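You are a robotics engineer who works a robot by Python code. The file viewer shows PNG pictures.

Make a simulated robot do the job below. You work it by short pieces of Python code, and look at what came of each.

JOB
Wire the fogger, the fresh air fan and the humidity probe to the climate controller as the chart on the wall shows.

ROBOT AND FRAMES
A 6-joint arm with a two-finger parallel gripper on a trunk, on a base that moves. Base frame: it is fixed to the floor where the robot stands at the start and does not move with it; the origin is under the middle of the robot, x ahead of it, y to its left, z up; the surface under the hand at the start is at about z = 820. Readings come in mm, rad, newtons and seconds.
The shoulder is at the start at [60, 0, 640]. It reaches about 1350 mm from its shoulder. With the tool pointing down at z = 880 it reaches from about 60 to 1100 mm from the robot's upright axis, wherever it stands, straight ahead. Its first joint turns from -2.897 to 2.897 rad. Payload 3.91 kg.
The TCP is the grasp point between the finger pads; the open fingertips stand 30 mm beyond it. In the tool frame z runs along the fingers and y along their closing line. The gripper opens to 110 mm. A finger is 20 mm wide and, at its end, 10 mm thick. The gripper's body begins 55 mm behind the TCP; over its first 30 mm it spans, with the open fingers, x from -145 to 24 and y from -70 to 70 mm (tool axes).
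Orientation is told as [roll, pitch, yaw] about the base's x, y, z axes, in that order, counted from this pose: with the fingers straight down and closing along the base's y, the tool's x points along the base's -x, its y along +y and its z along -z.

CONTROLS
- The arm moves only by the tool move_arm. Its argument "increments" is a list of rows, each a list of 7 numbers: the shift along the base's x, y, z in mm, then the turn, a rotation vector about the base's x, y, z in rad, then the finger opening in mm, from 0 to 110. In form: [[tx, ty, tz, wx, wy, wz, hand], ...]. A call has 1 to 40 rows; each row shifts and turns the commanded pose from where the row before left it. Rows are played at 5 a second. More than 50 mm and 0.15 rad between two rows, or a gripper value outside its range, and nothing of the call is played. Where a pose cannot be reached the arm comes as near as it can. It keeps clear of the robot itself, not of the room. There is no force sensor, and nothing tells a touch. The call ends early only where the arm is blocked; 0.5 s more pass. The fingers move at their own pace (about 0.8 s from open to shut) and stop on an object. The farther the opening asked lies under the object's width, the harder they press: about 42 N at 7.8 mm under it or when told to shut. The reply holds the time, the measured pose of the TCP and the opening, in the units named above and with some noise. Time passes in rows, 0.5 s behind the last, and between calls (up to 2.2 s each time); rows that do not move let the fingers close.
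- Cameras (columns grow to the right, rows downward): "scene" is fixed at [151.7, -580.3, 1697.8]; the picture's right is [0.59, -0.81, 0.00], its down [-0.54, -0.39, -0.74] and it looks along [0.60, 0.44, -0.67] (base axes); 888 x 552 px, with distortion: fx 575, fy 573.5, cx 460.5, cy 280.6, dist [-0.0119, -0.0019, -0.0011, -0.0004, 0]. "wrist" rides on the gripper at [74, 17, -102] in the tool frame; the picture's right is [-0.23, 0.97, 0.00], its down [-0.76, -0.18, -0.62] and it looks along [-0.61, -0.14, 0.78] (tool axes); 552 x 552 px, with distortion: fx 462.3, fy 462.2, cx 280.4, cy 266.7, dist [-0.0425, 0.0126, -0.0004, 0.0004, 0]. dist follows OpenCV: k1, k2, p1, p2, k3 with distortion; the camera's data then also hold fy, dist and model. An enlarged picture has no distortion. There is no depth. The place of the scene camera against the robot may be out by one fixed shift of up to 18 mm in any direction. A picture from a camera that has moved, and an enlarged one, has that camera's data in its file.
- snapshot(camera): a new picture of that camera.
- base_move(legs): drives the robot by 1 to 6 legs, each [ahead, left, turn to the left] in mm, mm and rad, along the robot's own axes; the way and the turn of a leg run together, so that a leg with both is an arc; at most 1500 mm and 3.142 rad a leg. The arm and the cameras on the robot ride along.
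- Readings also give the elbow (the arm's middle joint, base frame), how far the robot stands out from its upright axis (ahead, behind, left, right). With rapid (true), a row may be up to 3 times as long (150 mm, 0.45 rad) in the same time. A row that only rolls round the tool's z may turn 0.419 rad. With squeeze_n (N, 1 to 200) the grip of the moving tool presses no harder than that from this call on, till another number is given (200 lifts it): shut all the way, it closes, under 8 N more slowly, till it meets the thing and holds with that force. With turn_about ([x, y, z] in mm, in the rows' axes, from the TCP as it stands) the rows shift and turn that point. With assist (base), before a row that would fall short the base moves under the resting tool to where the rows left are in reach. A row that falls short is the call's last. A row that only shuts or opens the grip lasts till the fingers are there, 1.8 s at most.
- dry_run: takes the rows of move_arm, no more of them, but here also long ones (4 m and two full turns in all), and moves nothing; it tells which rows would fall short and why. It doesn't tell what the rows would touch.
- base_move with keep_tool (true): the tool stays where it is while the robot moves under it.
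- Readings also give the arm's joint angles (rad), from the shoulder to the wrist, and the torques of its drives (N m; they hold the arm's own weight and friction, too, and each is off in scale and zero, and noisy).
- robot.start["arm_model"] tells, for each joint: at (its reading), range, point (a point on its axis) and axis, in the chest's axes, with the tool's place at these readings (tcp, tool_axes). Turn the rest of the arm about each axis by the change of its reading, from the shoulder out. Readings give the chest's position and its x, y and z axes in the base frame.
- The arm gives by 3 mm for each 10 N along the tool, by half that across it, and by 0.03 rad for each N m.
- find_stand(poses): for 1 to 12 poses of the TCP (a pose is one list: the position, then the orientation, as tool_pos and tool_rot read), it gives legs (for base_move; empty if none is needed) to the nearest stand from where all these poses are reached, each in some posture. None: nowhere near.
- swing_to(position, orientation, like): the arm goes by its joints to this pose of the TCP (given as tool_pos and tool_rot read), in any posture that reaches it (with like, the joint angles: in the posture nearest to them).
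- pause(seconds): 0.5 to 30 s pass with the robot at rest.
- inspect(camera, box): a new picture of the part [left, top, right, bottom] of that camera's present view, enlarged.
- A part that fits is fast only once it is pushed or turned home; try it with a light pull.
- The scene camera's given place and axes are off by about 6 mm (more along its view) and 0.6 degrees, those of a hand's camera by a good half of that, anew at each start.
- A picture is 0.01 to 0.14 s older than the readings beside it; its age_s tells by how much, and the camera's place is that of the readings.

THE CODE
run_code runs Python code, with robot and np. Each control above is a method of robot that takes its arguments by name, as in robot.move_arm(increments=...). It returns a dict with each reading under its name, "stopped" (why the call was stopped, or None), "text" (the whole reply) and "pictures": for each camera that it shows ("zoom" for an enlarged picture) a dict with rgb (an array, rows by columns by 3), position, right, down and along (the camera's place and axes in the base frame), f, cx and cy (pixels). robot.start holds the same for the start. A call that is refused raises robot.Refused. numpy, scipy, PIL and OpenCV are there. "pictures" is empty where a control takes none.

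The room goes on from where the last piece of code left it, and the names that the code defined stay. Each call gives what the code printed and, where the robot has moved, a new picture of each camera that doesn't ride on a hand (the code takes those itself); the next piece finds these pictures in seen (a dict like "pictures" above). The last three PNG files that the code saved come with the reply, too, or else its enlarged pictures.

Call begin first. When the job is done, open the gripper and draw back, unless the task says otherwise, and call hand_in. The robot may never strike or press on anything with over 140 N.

Request:
begin()

```text
The code runs in /workdir/runs/start0.
time: 0.0
tool_pos: [520.6, -186.6, 1120.3]
tool_rot: [-0.002, -0.001, -0.001]
width: 110.0
joint angles: [0.387, -0.157, 0.0, 1.642, 0.0, 1.655, -0.387]
joint torques: [-0.41, -13.44, -0.43, -30.05, 0.12, 0.01, -0.05]
elbow: [15.4, 16.1, 1233.7]
robot x, y, heading: [0.2, -0.9, -0.003]
stands out: [667.0, 305.0, 305.0, 305.0]
chest position: [61.1, -0.4, 638.5]
chest axes: [[1.0, 0.0, -0.0021], [0.0, 1.0, 0.0005], [0.0021, -0.0005, 1.0]]
at 0 s; pictures: scene
```

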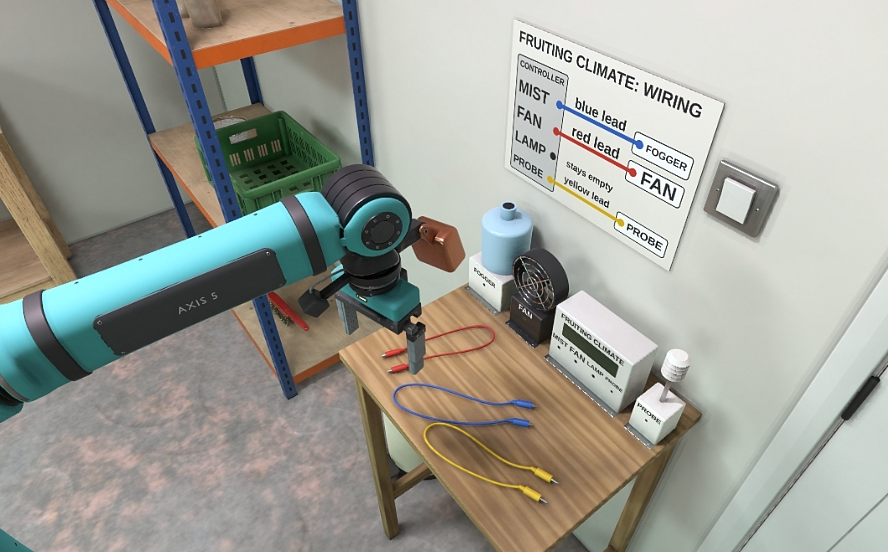

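```python
print(robot.start.keys())
print(robot.start['arm_model'])
from PIL import Image
import cv2
def save(p,name):
    Image.fromarray(np.asarray(p['rgb']).astype(np.uint8)).save(name)
r=robot.inspect(camera='scene',box=[450,180,720,460]); save(r['pictures']['zoom'],'a.png')
print({k:v for k,v in r['pictures']['zoom'].items() if k!='rgb'})
r=robot.inspect(camera='scene',box=[340,290,600,530]); save(r['pictures']['zoom'],'b.png')
r=robot.snapshot(camera='wrist'); save(r['pictures']['wrist'],'c.png')
print({k:v for k,v in r['pictures']['wrist'].items() if k!='rgb'})
print(r['text'])
```

```text
dict_keys(['stopped', 'text', 'time', 'tool_pos', 'tool_rot', 'width', 'joint angles', 'joint torques', 'elbow', 'robot x, y, heading', 'stands out', 'chest position', 'chest axes', 'pictures', 'arm_model'])
{'at': [0.38676, -0.1576, 0.0, 1.64288, 0.00052, 1.65527, -0.38659], 'range': [[-2.86234, 2.86234], [-1.46608, 2.05949], [0.0, 0.0], [0.03491, 2.56563], [-2.86234, 2.86234], [-2.00713, 2.00713], [-3.00197, 3.00197]], 'point': [[-1.0, 0.2, -149.3], [-1.4, 0.3, 0.7], [-27.6, 10.9, 176.2], [-46.5, 18.5, 593.3], [111.2, -45.8, 654.7], [454.5, -185.6, 687.3], [454.8, -185.6, 617.3]], 'axis': [[0.0021, -0.0005, -1.0], [0.3771, 0.9262, 0.0004], [0.0, 0.0, 0.0], [0.3771, 0.9262, 0.0004], [0.9226, -0.3757, 0.0877], [0.3771, 0.9262, 0.0009], [0.0035, -0.0004, -1.0]], 'slides': [False, False, False, False, False, False, False], 'tcp': [455.2, -185.7, 482.3], 'tool_axes': [[-1.0, 0.0, -0.0035], [0.0, 1.0, -0.0004], [0.0035, -0.0004, -1.0]]}
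{'position': array([ 151.7, -580.3, 1697.8]), 'right': array([ 0.5882, -0.8087,  0.    ]), 'down': array([-0.5411, -0.3936, -0.7432]), 'along': array([ 0.601 ,  0.4372, -0.6691]), 'f': 1120.2, 'cx': 200.1, 'cy': 196.7, 'age_s': 0.072}
{'position': array([ 447. , -168.2, 1220.2]), 'right': array([2.258e-01, 9.741e-01, 6.000e-04]), 'down': array([ 0.7626, -0.1772,  0.6221]), 'along': array([ 0.6061, -0.1401, -0.7829]), 'f': 462.3, 'cx': 280.4, 'cy': 266.7, 'fy': 462.2, 'dist': array([-0.0425,  0.0126, -0.0004,  0.0004,  0.    ]), 'model': 'radial', 'age_s': 0.044}
taken
at 0 s; pictures: a.png, b.png, c.png
```

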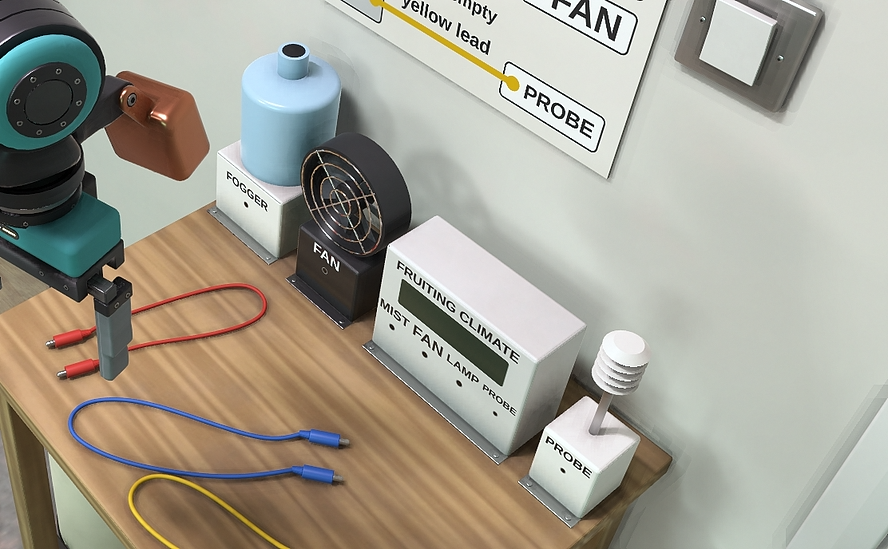

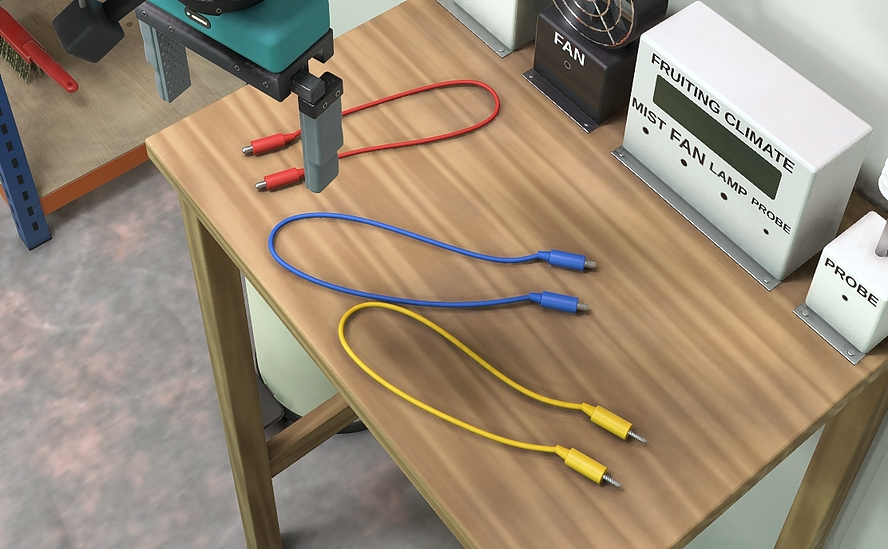

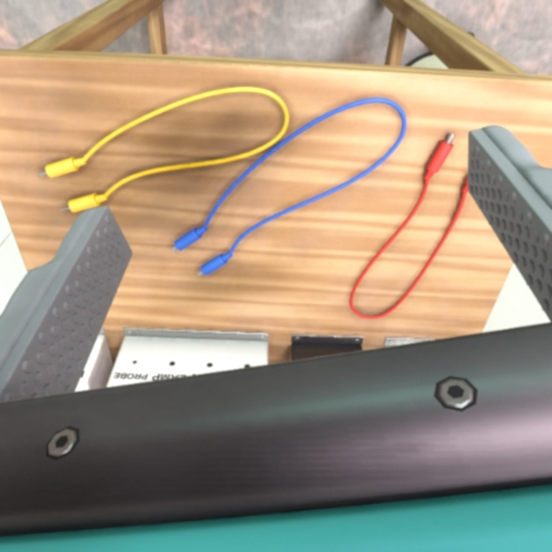

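```python
from scipy.spatial.transform import Rotation as Rot
np.set_printoptions(precision=3,suppress=True)
def ray(p,u,v):
    f=p['f']; fy=p.get('fy',f)
    if 'dist' in p and p['dist'] is not None:
        K=np.array([[f,0,p['cx']],[0,fy,p['cy']],[0,0,1]])
        x,y=cv2.undistortPoints(np.array([[[u,v]]],float),K,np.array(p['dist'],float))[0,0]
    else:
        x=(u-p['cx'])/f; y=(v-p['cy'])/fy
    d=np.array(p['along'])+x*np.array(p['right'])+y*np.array(p['down'])
    return np.array(p['position'],float),d/np.linalg.norm(d)
def onz(p,u,v,z):
    o,d=ray(p,u,v); return o+d*(z-o[2])/d[2]
def onplane(p,u,v,pt,n):
    o,d=ray(p,u,v); n=np.array(n,float); return o+d*((np.array(pt)-o)@n)/(d@n)
def proj(p,X):
    X=np.atleast_2d(np.array(X,float))-np.array(p['position'])
    c=np.stack([X@np.array(p['right']),X@np.array(p['down']),X@np.array(p['along'])],1)
    x=c[:,0]/c[:,2]; y=c[:,1]/c[:,2]
    if 'dist' in p and p['dist'] is not None:
        k1,k2,p1,p2,k3=p['dist']; r2=x*x+y*y; s=1+k1*r2+k2*r2**2+k3*r2**3
        x,y=x*s+2*p1*x*y+p2*(r2+2*x*x), y*s+p1*(r2+2*y*y)+2*p2*x*y
    return np.stack([p['f']*x+p['cx'],p.get('fy',p['f'])*y+p['cy']],1).squeeze()
def tri(rays):
    A=np.zeros((3,3));b=np.zeros(3)
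    for o,d in rays:
        M=np.eye(3)-np.outer(d,d);A+=M;b+=M@o
    X=np.linalg.solve(A,b)
    return X,[float(np.linalg.norm(np.cross(X-o,d))) for o,d in rays]
def zoom(cam,box,name=None):
    p=robot.inspect(camera=cam,box=[int(b) for b in box])['pictures']['zoom']
    if name: save(p,name)
    return p
def snap(cam,name=None):
    p=robot.snapshot(camera=cam)['pictures'][cam]
    if name: save(p,name)
    return p
A=zoom('scene',[450,180,720,460]); B=zoom('scene',[340,290,600,530])
for n,(u,v) in dict(ctlL=(363,347),ctlR=(499,463),fanL=(288,279),fanR=(343,328),fogL=(208,212),fogR=(270,263),prL=(518,482),prR=(571,527),tabFarR=(671,459)).items(): print(n,onz(A,u,v,822))
for n,(u,v) in dict(tabNL=(146,141),r1tip=(244,151),r1end=(297,135),r2tip=(257,186),b1tip=(596,266),b1end=(540,256),b2tip=(589,308),b2end=(531,297),y1tip=(646,440),y1end=(585,407),y2tip=(620,486),y2end=(558,450)).items(): print(n,onz(B,u,v,827))
zoom('scene',[490,10,740,280],'a.png')
G0=zoom('scene',[280,150,480,390],'b.png')
```

```text
ctlL [ 851.066 -276.387  822.   ]
ctlR [ 803.353 -447.914  822.   ]
fanL [ 886.756 -163.004  822.   ]
fanR [ 861.191 -246.868  822.   ]
fogL [922.426 -30.876 822.   ]
fogR [ 895.582 -133.927  822.   ]
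prL [ 794.599 -470.664  822.   ]
prR [ 778.997 -527.666  822.   ]
tabFarR [ 901.226 -575.021  822.   ]
tabNL [619.759  59.027 827.   ]
r1tip [661.682 -18.012 827.   ]
r1end [702.84  -43.417 827.   ]
r2tip [639.212 -52.815 827.   ]
b1tip [ 737.568 -326.402  827.   ]
b1end [ 719.404 -284.967  827.   ]
b2tip [ 700.324 -341.948  827.   ]
b2end [ 682.278 -300.018  827.   ]
y1tip [ 628.969 -431.338  827.   ]
y1end [ 625.622 -382.756  827.   ]
y2tip [ 587.953 -433.376  827.   ]
y2end [ 585.403 -384.42   827.   ]
at 0 s; pictures: a.png, b.png
```

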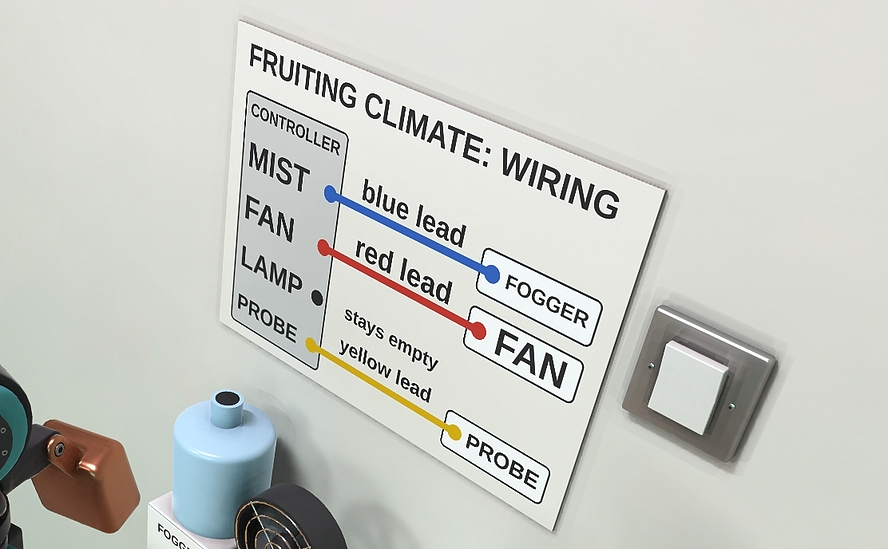

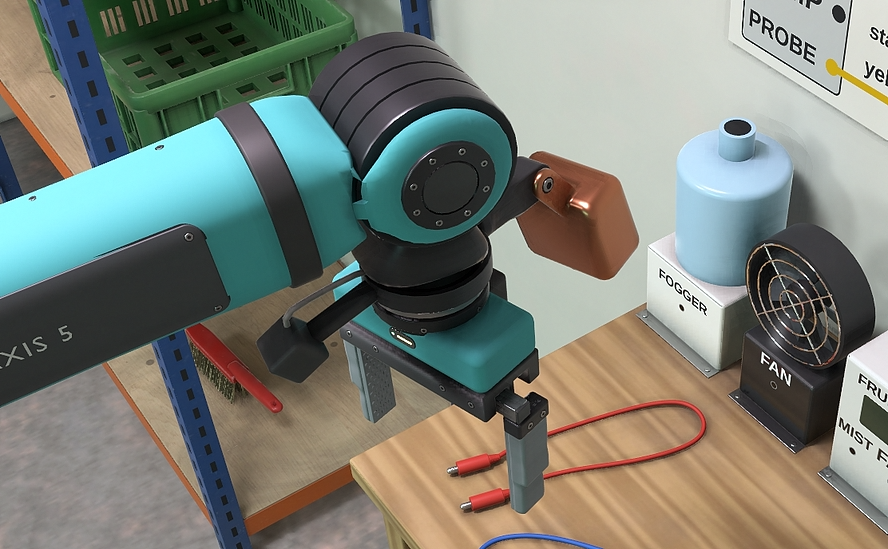

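```python
R0=np.diag([-1.,1,-1])
def rpy2R(r): return Rot.from_euler('xyz',r).as_matrix()@R0
def R2rpy(R): return Rot.from_matrix(R@R0).as_euler('xyz')
S=dict(P=np.array(robot.start['tool_pos'],float),R=rpy2R([0,0,0]),w=110.,last=robot.start)
def rows_to(P0,Ra,P,R,w,step=30,astep=0.12):
    d=np.array(P,float)-P0; rv=Rot.from_matrix(R@Ra.T).as_rotvec()
    n=int(max(1,np.ceil(np.linalg.norm(d)/step),np.ceil(np.linalg.norm(rv)/astep)))
    return [list(map(float,list(d/n)+list(rv/n)+[w]))]*n
def show(r):
    print('t',r['time'],'pos',np.array(r['tool_pos']),'rot',np.array(r['tool_rot']),'w',r['width'],'stop',r['stopped'],'err',np.array(r['tool_pos'])-S['P'])
def go(P=None,R=None,w=None,step=30,astep=0.12,hold=0,quiet=False,**kw):
    P=S['P'] if P is None else np.array(P,float); R=S['R'] if R is None else R; w=S['w'] if w is None else w
    rows=rows_to(S['P'],S['R'],P,R,w,step,astep)+[[0,0,0,0,0,0,float(w)]]*hold
    for i in range(0,len(rows),40):
        r=robot.move_arm(increments=rows[i:i+40],**kw)
        S['last']=r
        if r['stopped']:
            print('STOPPED',r['text']); S['P']=np.array(r['tool_pos'],float); S['R']=rpy2R(r['tool_rot']); S['w']=w
            raise RuntimeError('stopped')
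    S['P']=P.copy();S['R']=R.copy();S['w']=w
    if not quiet: show(r)
    return r
def dry(P,R):
    return robot.dry_run(increments=rows_to(S['P'],S['R'],P,R,S['w'],200,0.5))['text']
PHI=-0.271
print(dry([620,-250,1030],rpy2R([0,-0.5,PHI])))
r=go([620,-250,1030],rpy2R([0,-0.5,PHI]))
print(r['text'])
W1=snap('wrist','c.png')
G1=zoom('scene',[340,170,600,430],'b.png')
```

```text
every row is in reach
t 2.4 pos [ 618.7 -248.2 1028.2] rot [-0.001 -0.497 -0.275] w 110.0 stop None err [-1.3  1.8 -1.8]
time: 2.4
tool_pos: [618.7, -248.2, 1028.2]
tool_rot: [-0.001, -0.497, -0.275]
width: 110.0
joint angles: [0.447, -0.14, 0.0, 1.838, 0.103, 0.955, -0.211]
joint torques: [-0.19, -15.15, -0.46, -31.11, 0.13, -0.5, -0.06]
elbow: [26.2, 18.6, 1232.9]
joints allow a turn about the tool's z of: [3.142, -2.793]
robot x, y, heading: [0.2, -0.9, -0.003]
stands out: [724.0, 305.0, 305.0, 318.0]
chest position: [61.1, -0.5, 638.5]
chest axes: [[1.0, 0.0, -0.0022], [0.0, 1.0, 0.0006], [0.0022, -0.0006, 1.0]]
at 2 s; pictures: scene, c.png, b.png
```

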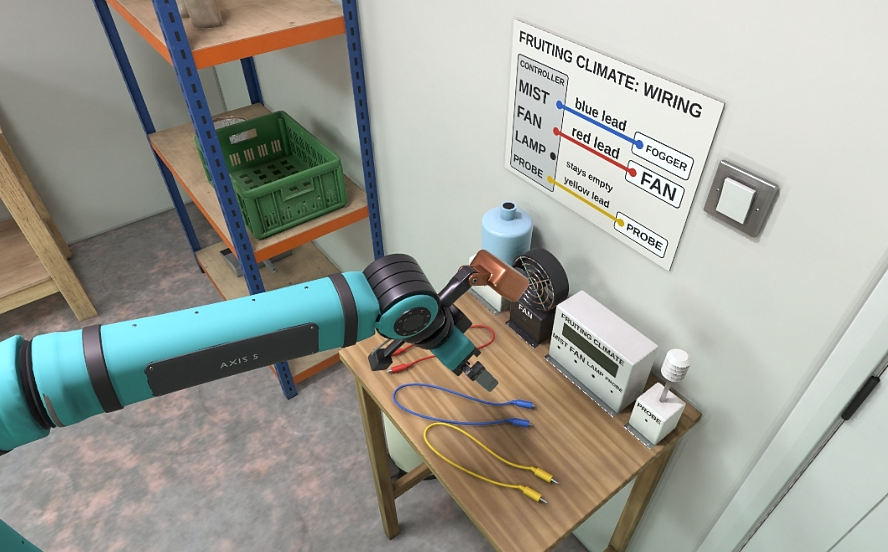

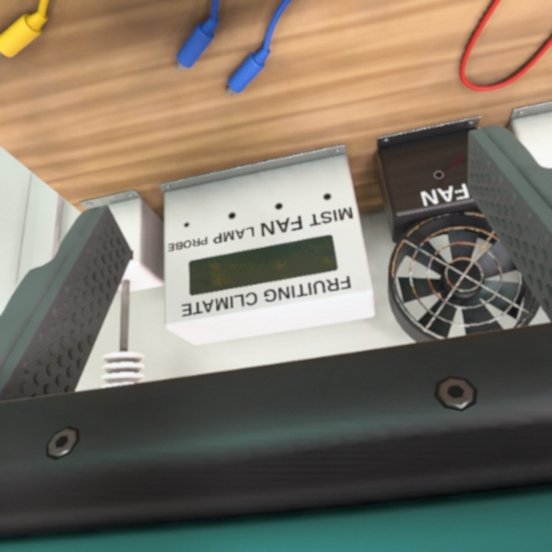

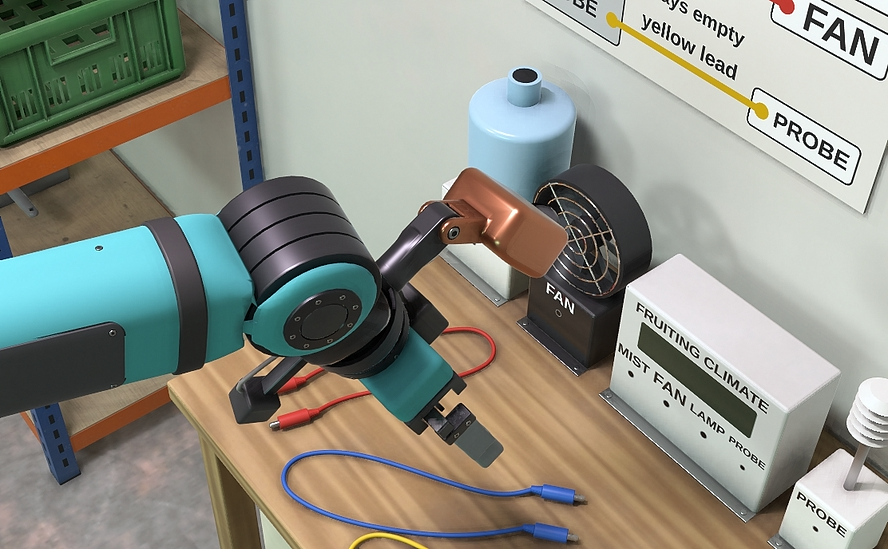

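```python
for i in range(4):
    show(robot.pause(seconds=0.5))
Z1=zoom('wrist',[150,130,370,350],'a.png')
print({k:v for k,v in Z1.items() if k!='rgb'},Z1['rgb'].shape)
Z2=zoom('wrist',[165,10,285,130],'b.png')
Z3=zoom('scene',[540,325,640,415],'c.png')
```

```text
t 2.9 pos [ 618.7 -248.2 1028.1] rot [-0.001 -0.497 -0.275] w 110.0 stop None err [-1.3  1.8 -1.9]
t 3.4 pos [ 618.7 -248.2 1028.1] rot [-0.001 -0.497 -0.275] w 110.0 stop None err [-1.3  1.8 -1.9]
t 3.9 pos [ 618.7 -248.2 1028.1] rot [-0.001 -0.497 -0.275] w 110.0 stop None err [-1.3  1.8 -1.9]
t 4.4 pos [ 618.7 -248.2 1028.1] rot [-0.001 -0.497 -0.275] w 110.0 stop None err [-1.3  1.8 -1.9]
{'position': array([ 513.5, -199.4, 1083.3]), 'right': array([0.456, 0.883, 0.11 ]), 'down': array([ 0.309, -0.273,  0.911]), 'along': array([ 0.835, -0.381, -0.398]), 'f': 1152.5, 'cx': 327.3, 'cy': 343.1, 'age_s': 0.03} (552, 552, 3)
at 4 s; pictures: scene, a.png, b.png, c.png
```

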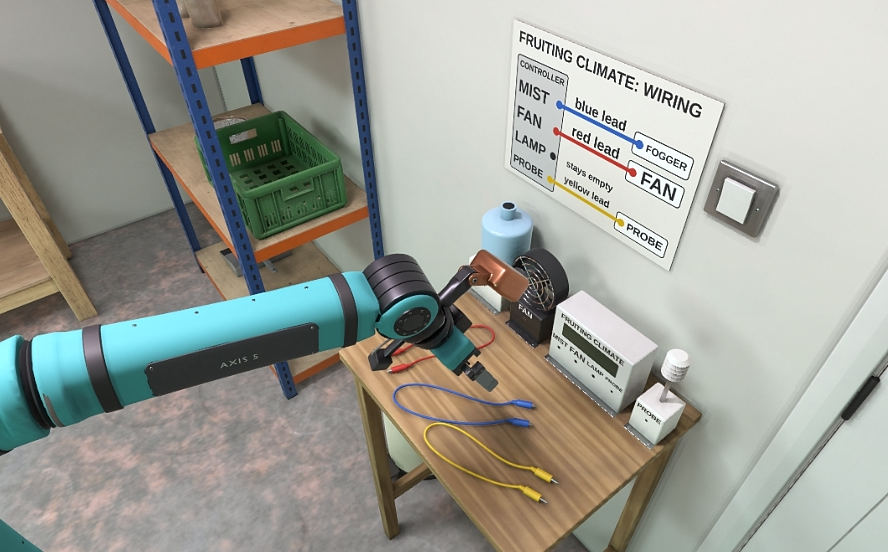

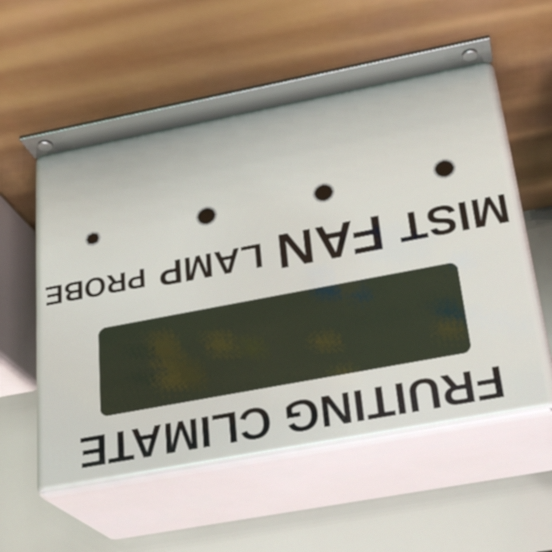

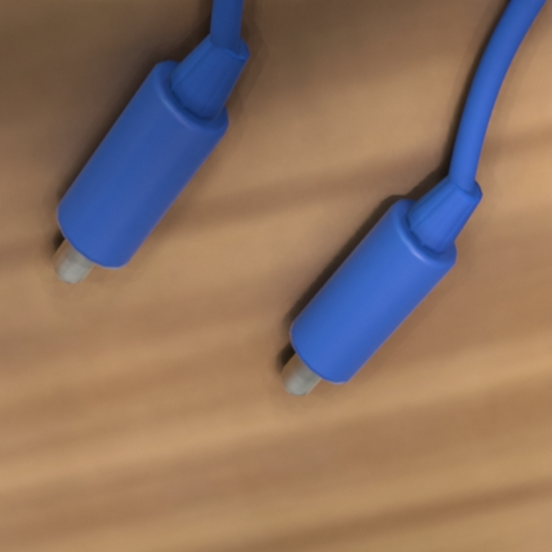

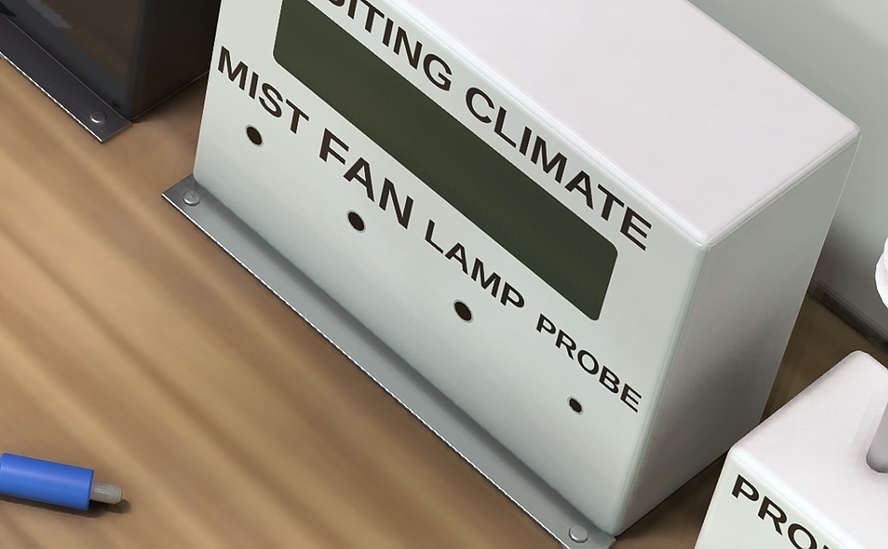

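```python
def blob(p,u,v,rad=25,dbg=False):
    g=cv2.cvtColor(np.asarray(p['rgb']).astype(np.uint8),cv2.COLOR_RGB2GRAY).astype(float)
    x0=int(max(0,u-rad));y0=int(max(0,v-rad)); c=g[y0:int(v+rad+1),x0:int(u+rad+1)]
    bg=np.percentile(c,75); lo=np.percentile(c,1)
    m=(c<(bg+lo)/2).astype(np.uint8)
    n,lab,st,cen=cv2.connectedComponentsWithStats(m)
    best=None
    for i in range(1,n):
        if st[i,4]<15: continue
        d=np.hypot(cen[i,0]+x0-u,cen[i,1]+y0-v)
        if best is None or d<best[0]: best=(d,i)
    i=best[1]
    return cen[i,0]+x0,cen[i,1]+y0,st[i,2],st[i,3],st[i,4]
names=['cM','cF','cL','cP']
sock={}
for n,a,b in zip(names,[(444,168),(323,192),(206,216),(92,238)],[(254,135),(356,220),(463,310),(575,405)]):
    a=blob(Z1,*a,18);b=blob(Z3,*b,18)
    X,e=tri([ray(Z1,*a[:2]),ray(Z3,*b[:2])]); sock[n]=X; print(n,np.round(a,1),np.round(b,1),X,e)
U=np.array([np.cos(PHI),np.sin(PHI),0]);V=np.array([-np.sin(PHI),np.cos(PHI),0]);Zv=np.array([0,0,1.])
c0=sock['cF']
print('fan',tri([ray(W1,439,175),ray(A,325,270)]))
for n,(u,v) in dict(fog=(246,204),fan=(325,270),pr=(563,470),ctlTopL=(388,246),ctlTopR=(534,367),fogTopL=(218,151),fanTop=(335,150),fanBaseTopR=(352,285)).items(): print(n,onplane(A,u,v,c0,U))
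for n in names: print(n,sock[n]@U,sock[n]@V)
print('b1tip',tri([ray(Z2,298,385),ray(B,596,266)]),'b2tip',tri([ray(Z2,70,273),ray(B,589,308)]))
print('screws',tri([ray(Z1,471,54),ray(Z3,191,197)]),tri([ray(Z1,45,146),ray(Z3,579,533)]))
```

```text
cM [444.  168.2  19.   16.  232. ] [253.8 135.4  15.   19.  186. ] [ 853.63  -302.032  868.449] [0.7781963088677495, 0.7781963088676971]
cF [323.2 192.3  18.   16.  220. ] [355.6 220.8  16.   19.  202. ] [ 841.497 -344.257  868.351] [0.8298431372995825, 0.829843137299702]
cL [206.  215.5  17.   16.  209. ] [462.5 310.7  17.   19.  213. ] [ 829.444 -386.513  868.093] [0.9160463434808599, 0.9160463434809203]
cP [ 92.4 238.2  12.   11.   97. ] [574.9 405.1  13.   15.  114. ] [ 817.45  -428.798  867.832] [1.0346061039338577, 1.034606103933976]
fan (array([ 881.489, -208.532,  868.616]), [0.6333832319885858, 0.6333832319886383])
fog [912.441 -88.909 872.966]
fan [ 878.734 -210.231  871.066]
pr [ 797.456 -502.769  865.15 ]
ctlTopL [ 858.501 -283.056  963.852]
ctlTopR [ 811.942 -450.631  953.825]
fogTopL [925.615 -41.492 916.168]
fanTop [ 879.673 -206.852 1028.824]
fanBaseTopR [ 868.451 -247.243  880.435]
cM 903.3275894952448 -62.49627117794552
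cF 902.9411051245035 -106.4285666776195
cL 902.6401726679509 -150.3685504291053
cP 902.4034709733727 -194.3213890397463
b1tip (array([ 737.728, -326.464,  828.558]), [1.0277608005002221, 1.027760800500345]) b2tip (array([ 699.896, -342.32 ,  829.043]), [0.7315550743765931, 0.7315550743767201])
screws (array([ 853.457, -284.445,  826.671]), [0.7420383928717051, 0.7420383928717682]) (array([ 807.956, -442.474,  826.762]), [1.1469795969955245, 1.1469795969954717])
at 4 s; pictures: none, as the robot has not moved
```

```python
def T2B(u,v,z): return u*U+v*V+z*Zv
def B2T(X): X=np.array(X); return np.array([X@U,X@V,X[2]])
sock['fan']=np.array([881.5,-208.5,868.6]); sock['fog']=T2B(903,157,869); sock['pr']=T2B(902,-271,867.5)
def pose(r=None):
    r=r or S['last']; return np.array(r['tool_pos'],float),rpy2R(r['tool_rot'])
def zoom_at(cam,X,half,name=None,full=None):
    full=full or (snap(cam) if cam=='wrist' else robot.start['pictures']['scene'])
    u,v=proj(full,X); H,Wd=full['rgb'].shape[:2]
    hx=half*Wd/H
    u=np.clip(u,hx,Wd-hx);v=np.clip(v,half,H-half)
    return zoom(cam,[round(u-hx),round(v-half),round(u+hx),round(v+half)],name)
hull=[];views=[]
def cal_view(P,R):
    go(P,R,hold=2)
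    full=snap('wrist'); P,R=pose()
    zs={}
    for n,X in sock.items():
        u,v=proj(full,X)
        if 30<u<520 and 15<v<340:
            zs[n]=zoom_at('wrist',X,46,full=full)
    views.append(dict(P=P,R=R,full=full,zs=zs))
    hull.append(dict(P=P,R=R,p=zoom_at('scene',P-90*R[:,2]-30*R[:,0],110)))
    return full
ims=[]
for (u,v,z,roll,pit,yaw) in [(700,-100,980,0,-0.6,0),(760,-130,920,0,-0.75,0),(760,-230,920,0,-0.75,0),(740,-200,950,0,-0.6,-0.45),(740,-100,950,0.4,-0.6,-0.3)]:
    ims.append(cal_view(T2B(u,v,z),rpy2R([roll,pit,PHI+yaw]))['rgb'])
def mosaic(ims,name,nc=3,scale=1):
    ims=[np.asarray(i).astype(np.uint8) for i in ims]
    if scale!=1: ims=[cv2.resize(i,None,fx=scale,fy=scale,interpolation=cv2.INTER_AREA) for i in ims]
    h=max(i.shape[0] for i in ims);w=max(i.shape[1] for i in ims)
    nr=(len(ims)+nc-1)//nc; M=np.zeros((nr*h,min(nc,len(ims))*w,3),np.uint8)
    for k,i in enumerate(ims): M[k//nc*h:k//nc*h+i.shape[0],k%nc*w:k%nc*w+i.shape[1]]=i
    Image.fromarray(M).save(name)
mosaic(ims,'a.png',3,0.7); mosaic([h['p']['rgb'] for h in hull],'b.png',2,0.7)
```

```text
t 5.6 pos [ 644.7 -282.7  979.3] rot [ 0.002 -0.599 -0.275] w 110.0 stop None err [-2.983  1.037 -0.7  ]
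t 7.0 pos [ 697.2 -329.4  920.8] rot [ 0.003 -0.749 -0.273] w 110.0 stop None err [-0.262 -0.696  0.8  ]
t 8.2 pos [ 670.7 -425.8  918. ] rot [ 0.005 -0.749 -0.273] w 110.0 stop None err [ 0.007 -0.746 -2.   ]
t 9.8 pos [ 658.5 -391.6  949.4] rot [ 0.005 -0.599 -0.723] w 110.0 stop None err [-0.954 -0.805 -0.6  ]
t 11.4 pos [ 684.8 -294.2  949.2] rot [ 0.4   -0.601 -0.571] w 110.0 stop None err [-1.423  0.245 -0.8  ]
at 11 s; pictures: scene, a.png, b.png
```

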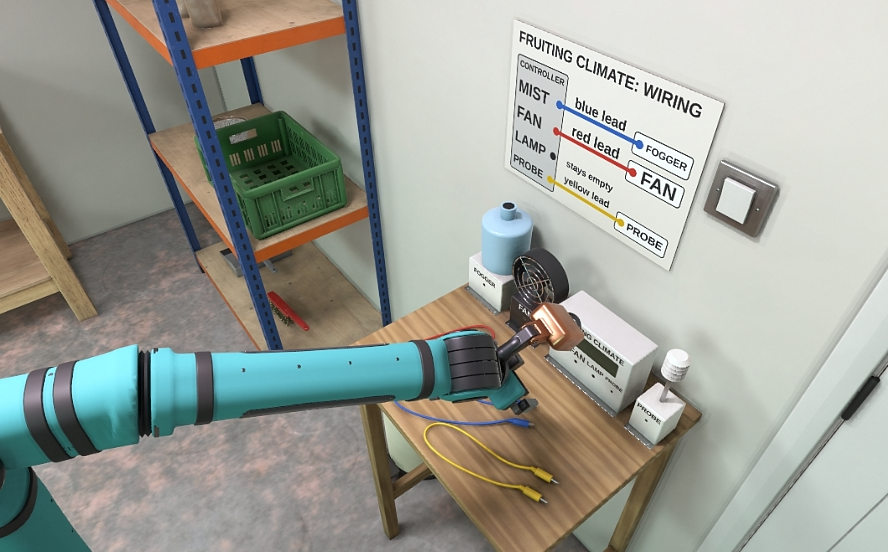

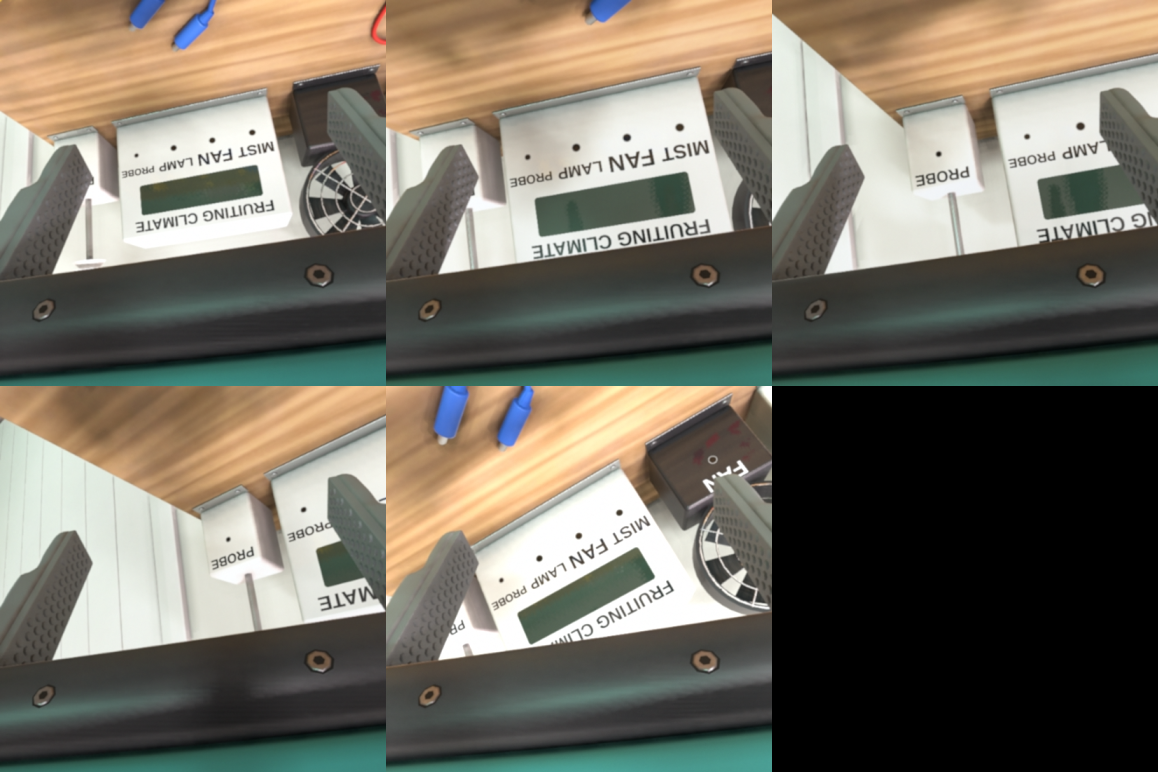

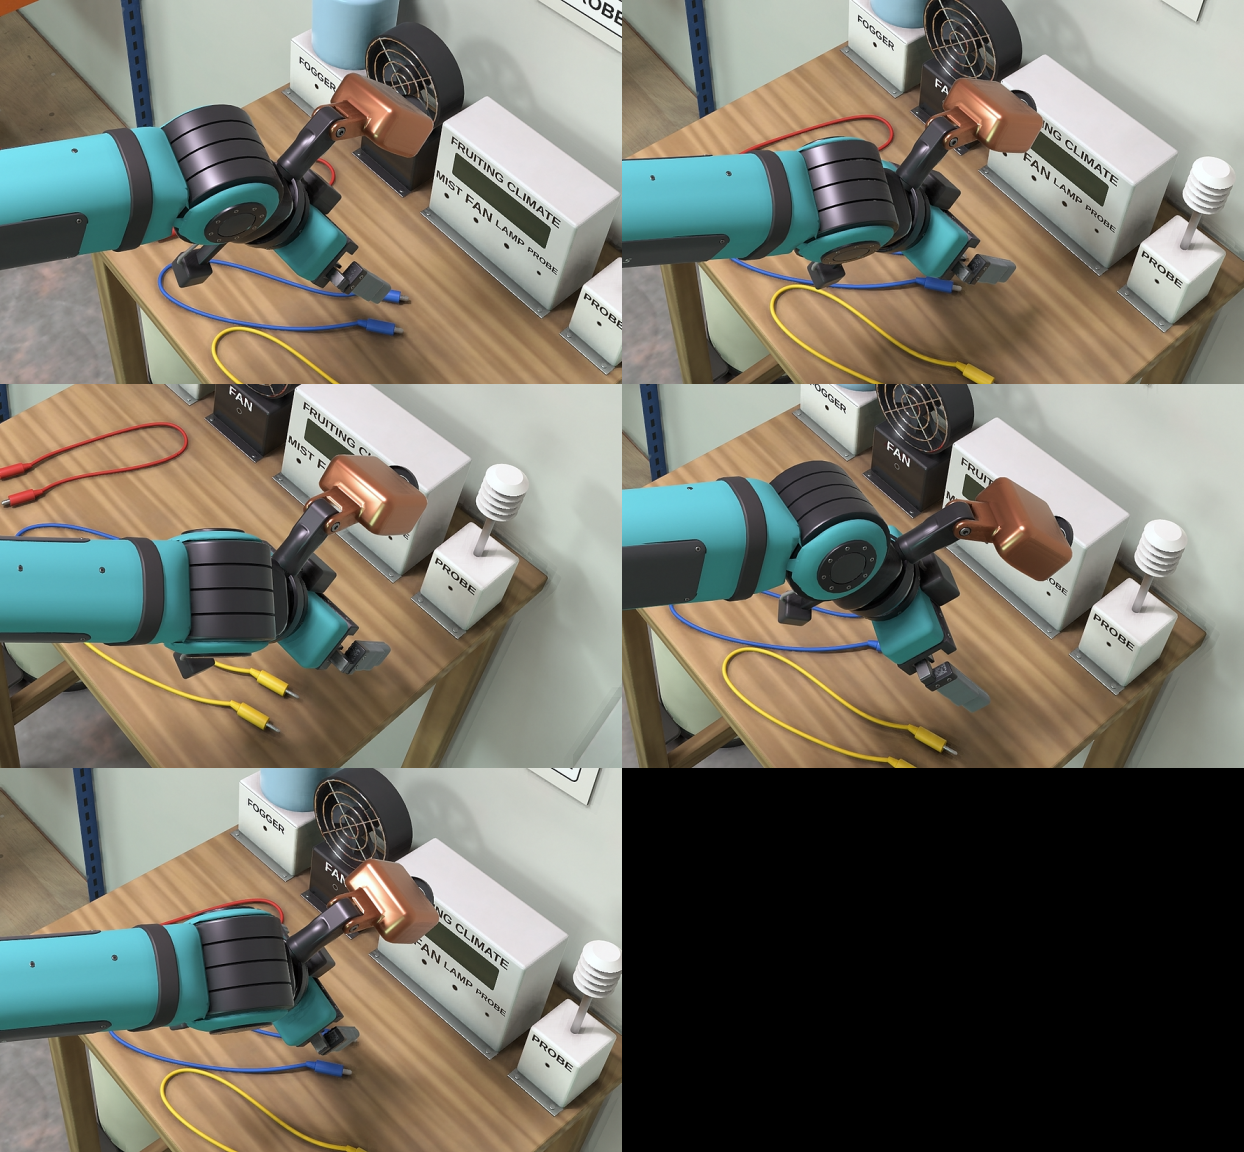

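```python
ims=[]
for (u,v,z,roll,pit,yaw) in [(750,0,930,0,-0.75,0),(750,130,930,0,-0.75,0),(720,40,980,0,-0.6,0.4),(730,120,950,-0.35,-0.6,0.1)]:
    ims.append(cal_view(T2B(u,v,z),rpy2R([roll,pit,PHI+yaw]))['rgb'])
mosaic(ims,'a.png',2,0.8)
go([600,-120,1050],rpy2R([-0.8,0,-0.8]),w=14,hold=4)
P,R=pose()
pp=zoom_at('scene',P-90*R[:,2]-30*R[:,0],100)
hull.append(dict(P=P,R=R,p=pp))
def draw_grid(p,P,R,name,y=0):
    im=np.asarray(p['rgb']).astype(np.uint8).copy()
    for x in range(-160,121,20):
        a=proj(p,[P+R@[x,y,-180],P+R@[x,y,40]]); cv2.line(im,tuple(np.round(a[0]).astype(int)),tuple(np.round(a[1]).astype(int)),(255,255,0) if x else (255,0,0),1)
        cv2.putText(im,str(x),tuple(np.round(a[1]).astype(int)),0,0.4,(0,0,255),1)
    for z in range(-180,41,20):
        a=proj(p,[P+R@[-160,y,z],P+R@[120,y,z]]); cv2.line(im,tuple(np.round(a[0]).astype(int)),tuple(np.round(a[1]).astype(int)),(255,255,0) if z else (255,0,0),1)
        cv2.putText(im,str(z),tuple(np.round(a[0]).astype(int)),0,0.4,(0,0,255),1)
    Image.fromarray(im).save(name)
draw_grid(pp,P,R,'b.png')
print(R.T@(np.array(pp['position'])-P))
snap('wrist','c.png')
```

```text
t 13.0 pos [ 721.9 -199.1  930.2] rot [ 0.003 -0.75  -0.271] w 110.0 stop None err [-0.728  1.671  0.2  ]
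t 14.5 pos [753.  -76.4 929.3] rot [-0.002 -0.748 -0.271] w 110.0 stop None err [-4.428 -0.884 -0.7  ]
t 15.8 pos [ 702.9 -153.1  979.5] rot [ 0.004 -0.602  0.132] w 110.0 stop None err [-1.53  1.1  -0.5 ]
t 17.3 pos [735.3 -77.7 951.2] rot [-0.35  -0.598 -0.175] w 110.0 stop None err [-0.181  2.097  1.2  ]
t 20.6 pos [ 598.5 -120.2 1048. ] rot [-0.803  0.002 -0.802] w 14.2 stop None err [-1.5 -0.2 -2. ]
[ -18.749 -912.751    9.838]
at 21 s; pictures: scene, a.png, b.png, c.png
```

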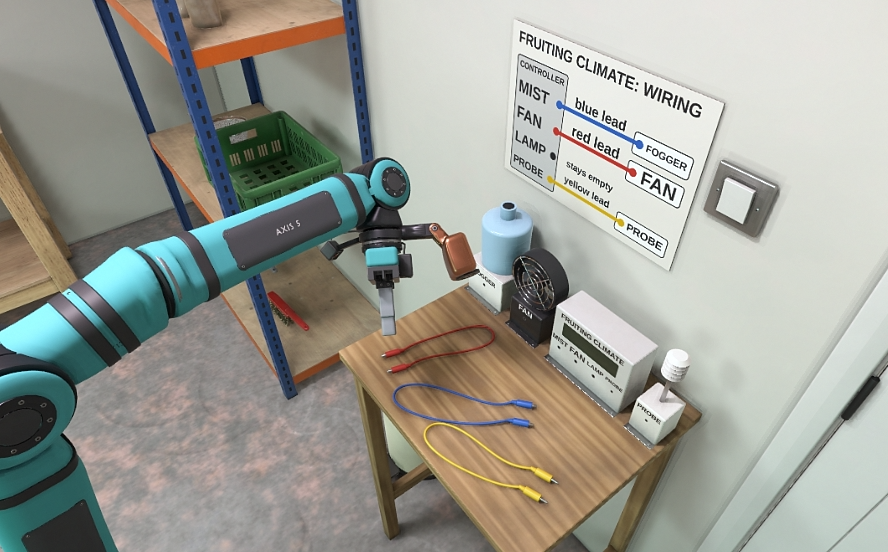

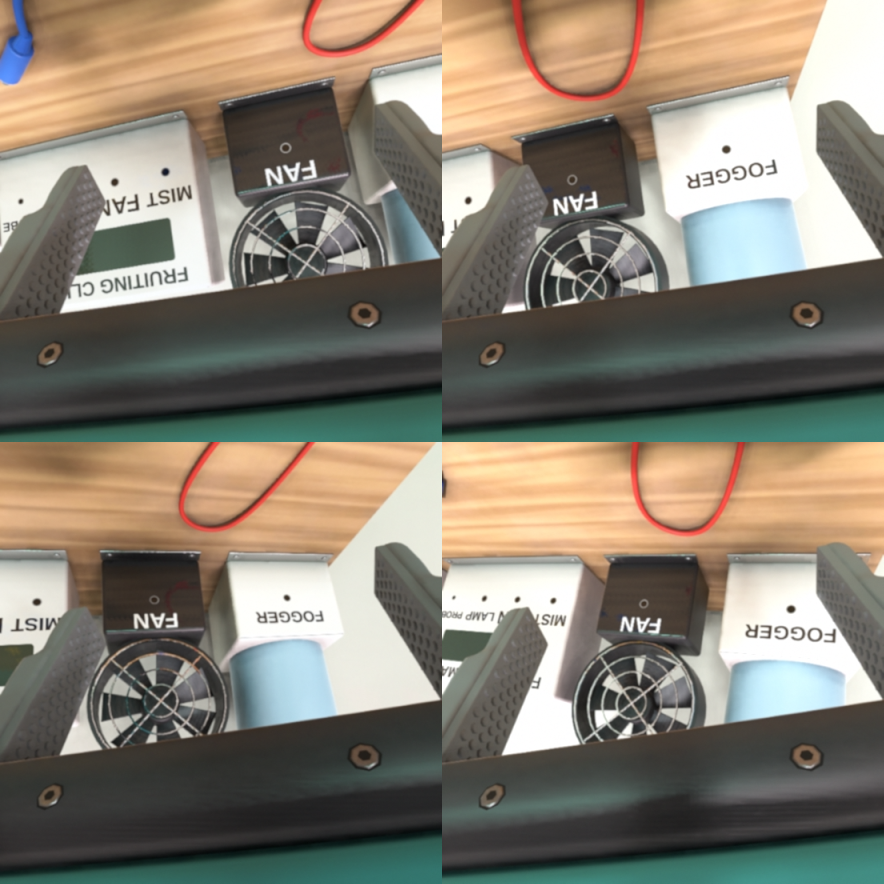

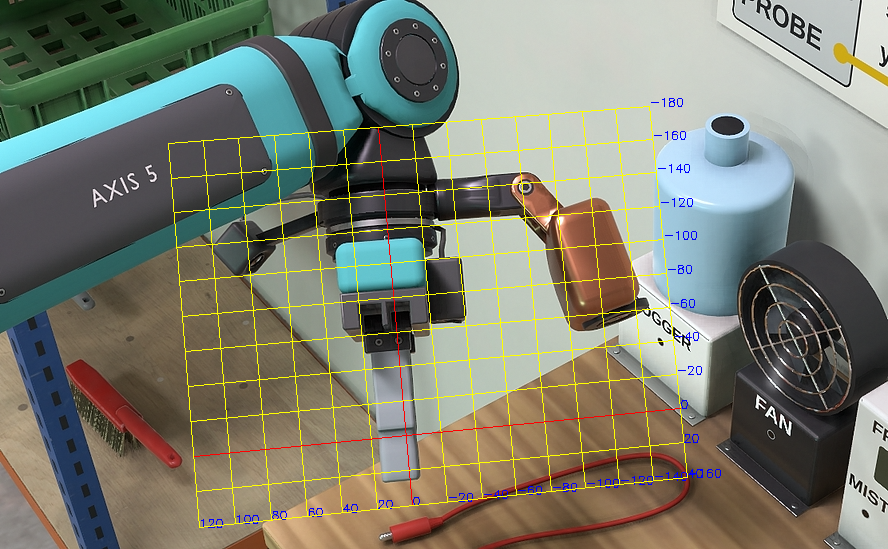

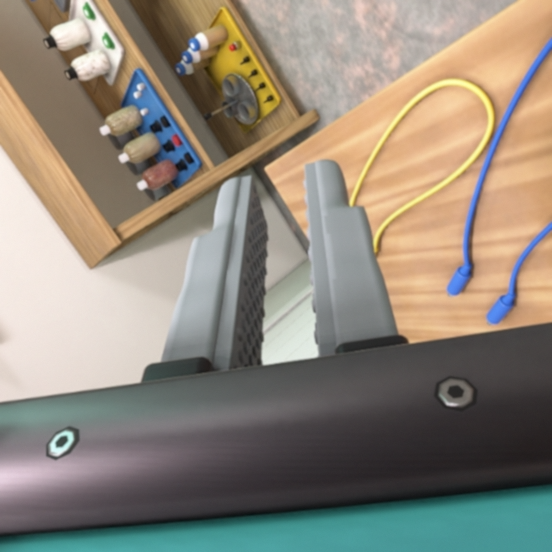

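```python
def ringblob(p,u,v,rad=60):
    g=cv2.cvtColor(np.asarray(p['rgb']).astype(np.uint8),cv2.COLOR_RGB2GRAY).astype(float)
    x0=int(max(0,u-rad));y0=int(max(0,v-rad)); c=cv2.GaussianBlur(g,(0,0),1)[y0:int(v+rad+1),x0:int(u+rad+1)]
    bg=np.median(c); hi=np.percentile(c,99.5)
    m=(c>bg+0.4*(hi-bg)).astype(np.uint8)
    n,lab,st,cen=cv2.connectedComponentsWithStats(m)
    best=None
    for i in range(1,n):
        if st[i,4]<15: continue
        d=np.hypot(cen[i,0]+x0-u,cen[i,1]+y0-v)
        if best is None or d<best[0]: best=(d,i)
    pts=np.argwhere(lab==best[1])[:,::-1].astype(np.float32)
    (cx,cy),(a,b),an=cv2.fitEllipse(pts)
    return cx+x0,cy+y0,a,b,len(pts)
obs=[];tiles=[]
for k,vw in enumerate(views):
    for n,p in vw['zs'].items():
        u,v=proj(p,sock[n])
        try:
            b=ringblob(p,u,v,70) if n=='fan' else blob(p,u,v,70)
        except Exception as e: continue
        im=np.asarray(p['rgb']).astype(np.uint8).copy()
        cv2.drawMarker(im,(int(round(b[0])),int(round(b[1]))),(0,255,0),0,14,1)
        t=cv2.getRectSubPix(im,(150,150),(float(u),float(v))); cv2.putText(t,f'{len(obs)} {k} {n}',(3,14),0,0.5,(255,0,0),1)
        tiles.append(t); obs.append((k,n,p,b))
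mosaic(tiles,'a.png',8)
SZ={n:zoom_at('scene',X,46) for n,X in sock.items()}
sobs={};tiles=[]
for n,p in SZ.items():
    u,v=proj(p,sock[n]); b=ringblob(p,u,v,22) if n=='fan' else blob(p,u,v,22); sobs[n]=b
    im=np.asarray(p['rgb']).astype(np.uint8).copy(); cv2.drawMarker(im,(int(round(b[0])),int(round(b[1]))),(0,255,0),0,8,1)
    tiles.append(cv2.getRectSubPix(im,(150,150),(float(u),float(v))))
mosaic(tiles,'b.png',8)
```

```text
at 21 s; pictures: a.png, b.png
```

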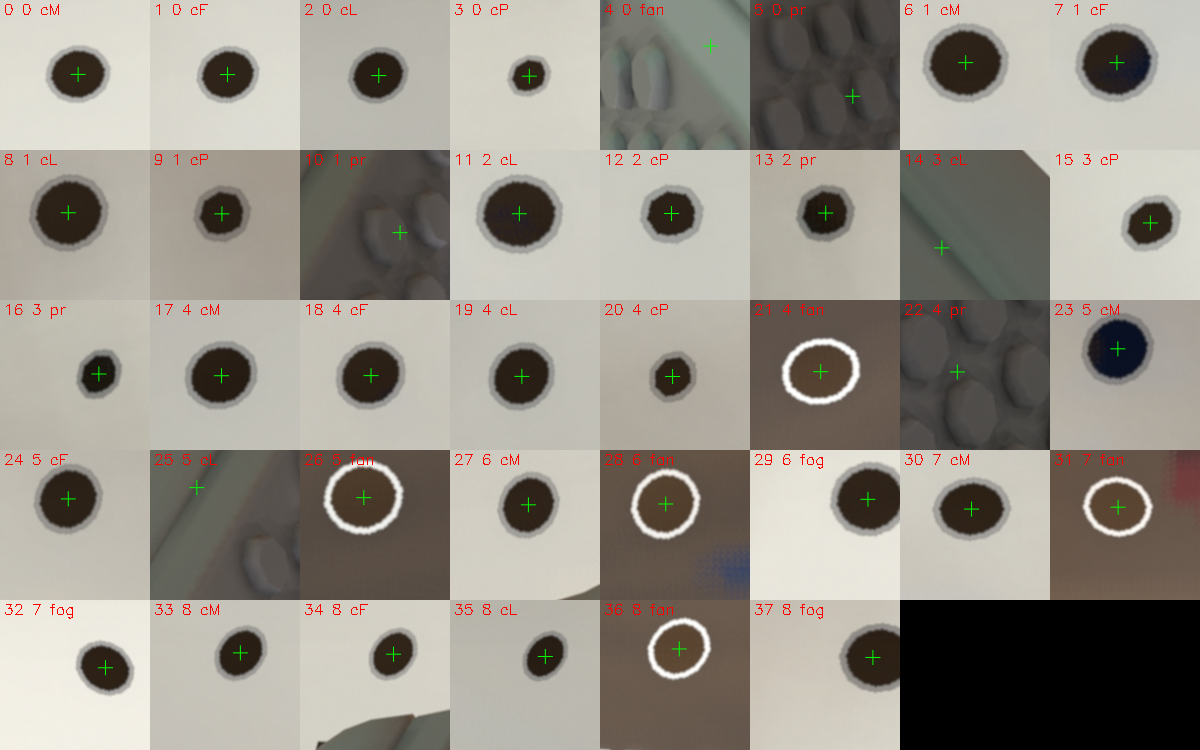

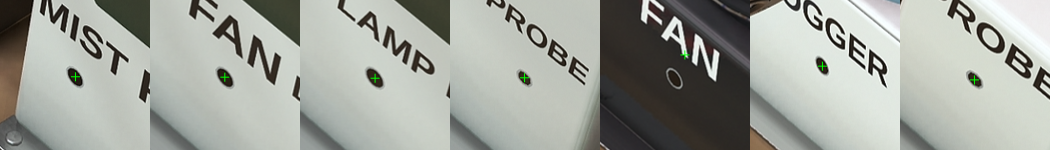

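```python
from scipy.optimize import least_squares
bad={4,5,10,14,22,25}
good=[o for i,o in enumerate(obs) if i not in bad]
p=SZ['fan'];u,v=proj(p,sock['fan']); sobs['fan']=ringblob(p,u,v+3,14); print(sobs['fan'],u,v)
def corr(p,d,extra=None):
    M=np.stack([p['right'],p['down'],p['along']],1).astype(float)
    uu,ss,vt=np.linalg.svd(M); M=uu@vt
    q=dict(p); pos=np.array(p['position'],float)+M@d[:3]; M=M@Rot.from_rotvec(d[3:6]).as_matrix()
    if extra is not None:
        P,e=extra; Q=Rot.from_rotvec(e[3:]).as_matrix(); pos=P+Q@(pos-P)+e[:3]; M=Q@M
    q.update(position=pos,right=M[:,0],down=M[:,1],along=M[:,2]); return q
N=list(sock); nv=len(views)
def unpack(x): return x[:6],x[6:12],dict(zip(N,x[12:33].reshape(7,3))),x[33:].reshape(nv,6)
def res(x,sp=0.7,sr=0.002):
    dw,ds,X,e=unpack(x); r=[]
    for k,n,p,b in good: r+=list((proj(corr(p,dw,(views[k]['P'],e[k])),X[n])-b[:2])/1.0)
    for n in N: r+=list((proj(corr(SZ[n],ds),X[n])-sobs[n][:2])/0.5)
    r+=list(dw/[3,3,3,.006,.006,.006])+list(ds/[10,10,12,.01,.01,.01])+list((e/[sp,sp,sp,sr,sr,sr]).ravel())
    return np.array(r)
x0=np.concatenate([np.zeros(12),np.concatenate([sock[n] for n in N]),np.zeros(6*nv)])
sol=least_squares(res,x0,x_scale='jac'); dw,ds,X,e=unpack(sol.x)
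print(sol.cost); print(dw[:3],dw[3:]*1000,ds[:3],ds[3:]*1000)
for n in N: print(n,X[n],B2T(X[n]))
print(e*[1,1,1,1000,1000,1000]); print(res(sol.x)[:2*len(good)+14].round(1))
cov=np.linalg.inv(sol.jac.T@sol.jac); print(np.sqrt(np.diag(cov))[:18])
```

```text
(445.53101921081543, 276.5688829421997, 11.375212669372559, 22.054859161376953, 119) 446.0926762581255 273.0597094229644
10.065117509811047
[-1.643  0.989  3.642] [ 1.384 -2.622 -4.306] [ 3.769 -0.869 -0.653] [-3.234 -0.835 -9.783]
cM [ 856.24  -305.79   866.088] [906.849 -65.419 866.088]
cF [ 844.34 -348.18  866.07] [ 906.731 -109.447  866.07 ]
cL [ 832.538 -390.607  865.988] [ 906.717 -153.484  865.988]
cP [ 820.719 -432.997  865.918] [ 906.677 -197.492  865.918]
fan [ 882.292 -212.223  866.23 ] [906.903  31.708 866.23 ]
fog [916.037 -89.997 866.572] [906.697 158.506 866.572]
pr [ 800.216 -507.306  865.697] [ 906.814 -274.578  865.697]
[[ 0.148 -0.108 -0.659  0.321  0.918  0.213]
 [-0.363  0.605  0.023 -0.046  0.222  0.701]
 [-0.76   0.086  0.343 -0.409  0.022 -0.066]
 [-0.007 -0.717 -0.243 -0.295  0.295 -0.487]
 [ 0.602  0.12  -0.238  0.47  -0.178  0.363]
 [ 0.726  0.171  0.582 -0.44  -1.011  0.925]
 [ 0.323 -0.216 -0.088  1.264 -0.424 -0.554]
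 [-0.099 -0.422 -0.333 -0.717  0.716 -1.097]
 [-0.58   0.496  0.609 -0.951 -0.154  0.252]]
[-0.2  0.1 -0.2 -0.2 -0.   0.   0.4 -0.1  0.3 -0.1 -0.1 -0.1  0.   0.2
 -0.2 -0.   0.2 -0.3  0.3  0.2 -0.5  0.1 -0.4  0.1  0.4 -0.1 -0.1 -0.
  0.1  0.1 -0.  -0.   0.2 -0.2 -0.1  0.1  0.  -0.1  0.2  0.1 -0.1  0.1
 -0.1  0.   0.3 -0.3 -0.2  0.3 -0.2  0.   0.3 -0.  -0.3 -0.1  0.1  0.1
 -0.   0.1 -0.  -0.  -0.7 -0.1  0.5  0.   0.1 -0.2 -0.1  0.1  0.2  0.1
  0.1  0.3  0.  -0.5 -0.1  0.4 -0.2 -0.1]
[1.37  1.696 1.188 0.003 0.003 0.002 6.564 7.019 3.892 0.006 0.005 0.005
 1.409 1.34  1.559 1.455 1.326 1.588]
at 21 s; pictures: none, as the robot has not moved
```

```python
sock={n:X[n].copy() for n in N}; DW=dw.copy(); DS=ds.copy()
cw=lambda p:corr(p,DW); cs=lambda p:corr(p,DS)
rs=[ray(cw(views[k]['full']),u/0.8,v/0.8) for k,(u,v) in zip([5,6,7,8],[(306,260),(148,284),(163,261),(188,260)])]
Xh,e=tri(rs); print('hub',B2T(Xh),e, proj(cs(A),Xh))
F=zoom('scene',[470,195,610,335]); F=cs(F)
im=np.asarray(F['rgb']).astype(np.uint8).copy()
def poly(im,p,pts,c):
    a=np.round(proj(p,pts)).astype(np.int32); cv2.polylines(im,[a],False,c,1)
h=B2T(Xh); t=np.linspace(0,2*np.pi,50)
poly(im,F,[T2B(h[0],h[1]+50*np.cos(a),h[2]+50*np.sin(a)) for a in t],(0,255,0))
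for z in (900,990): poly(im,F,[T2B(947+37*np.cos(a),158.5+37*np.sin(a),z) for a in t],(255,0,0))
poly(im,F,[T2B(906.8,158.5+a,z) for a,z in [(-50,822),(50,822),(50,900),(-50,900),(-50,822)]],(255,0,255))
Image.fromarray(im).save('a.png')
P,R=pose()
q=cs(zoom_at('scene',P+R@[50,0,-50],62)); 
def draw_grid2(p,P,R,name,xs,zs,y=0):
    im=np.asarray(p['rgb']).astype(np.uint8).copy()
    for x in xs:
        a=proj(p,[P+R@[x,y,zs[0]],P+R@[x,y,zs[-1]]]); cv2.line(im,tuple(np.round(a[0]).astype(int)),tuple(np.round(a[1]).astype(int)),(255,255,0) if x else (255,0,0),1)
        cv2.putText(im,str(x),tuple(np.round(a[1]).astype(int)),0,0.4,(0,0,255),1)
    for z in zs:
        a=proj(p,[P+R@[xs[0],y,z],P+R@[xs[-1],y,z]]); cv2.line(im,tuple(np.round(a[0]).astype(int)),tuple(np.round(a[1]).astype(int)),(255,255,0) if z else (255,0,0),1)
        cv2.putText(im,str(z),tuple(np.round(a[0]).astype(int)),0,0.4,(0,0,255),1)
    Image.fromarray(im).save(name)
draw_grid2(q,P,R,'b.png',list(range(-40,121,20)),list(range(-140,41,20)))
q2=cs(zoom_at('scene',P+R@[-80,0,-50],62)); draw_grid2(q2,P,R,'c.png',list(range(-160,21,20)),list(range(-140,41,20)))
```

```text
hub [918.664  31.96  954.02 ] [2.0975669770805423, 1.605634379532621, 4.168066055486123, 1.7380831056623127] [340.393 202.996]
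at 21 s; pictures: a.png, b.png, c.png
```

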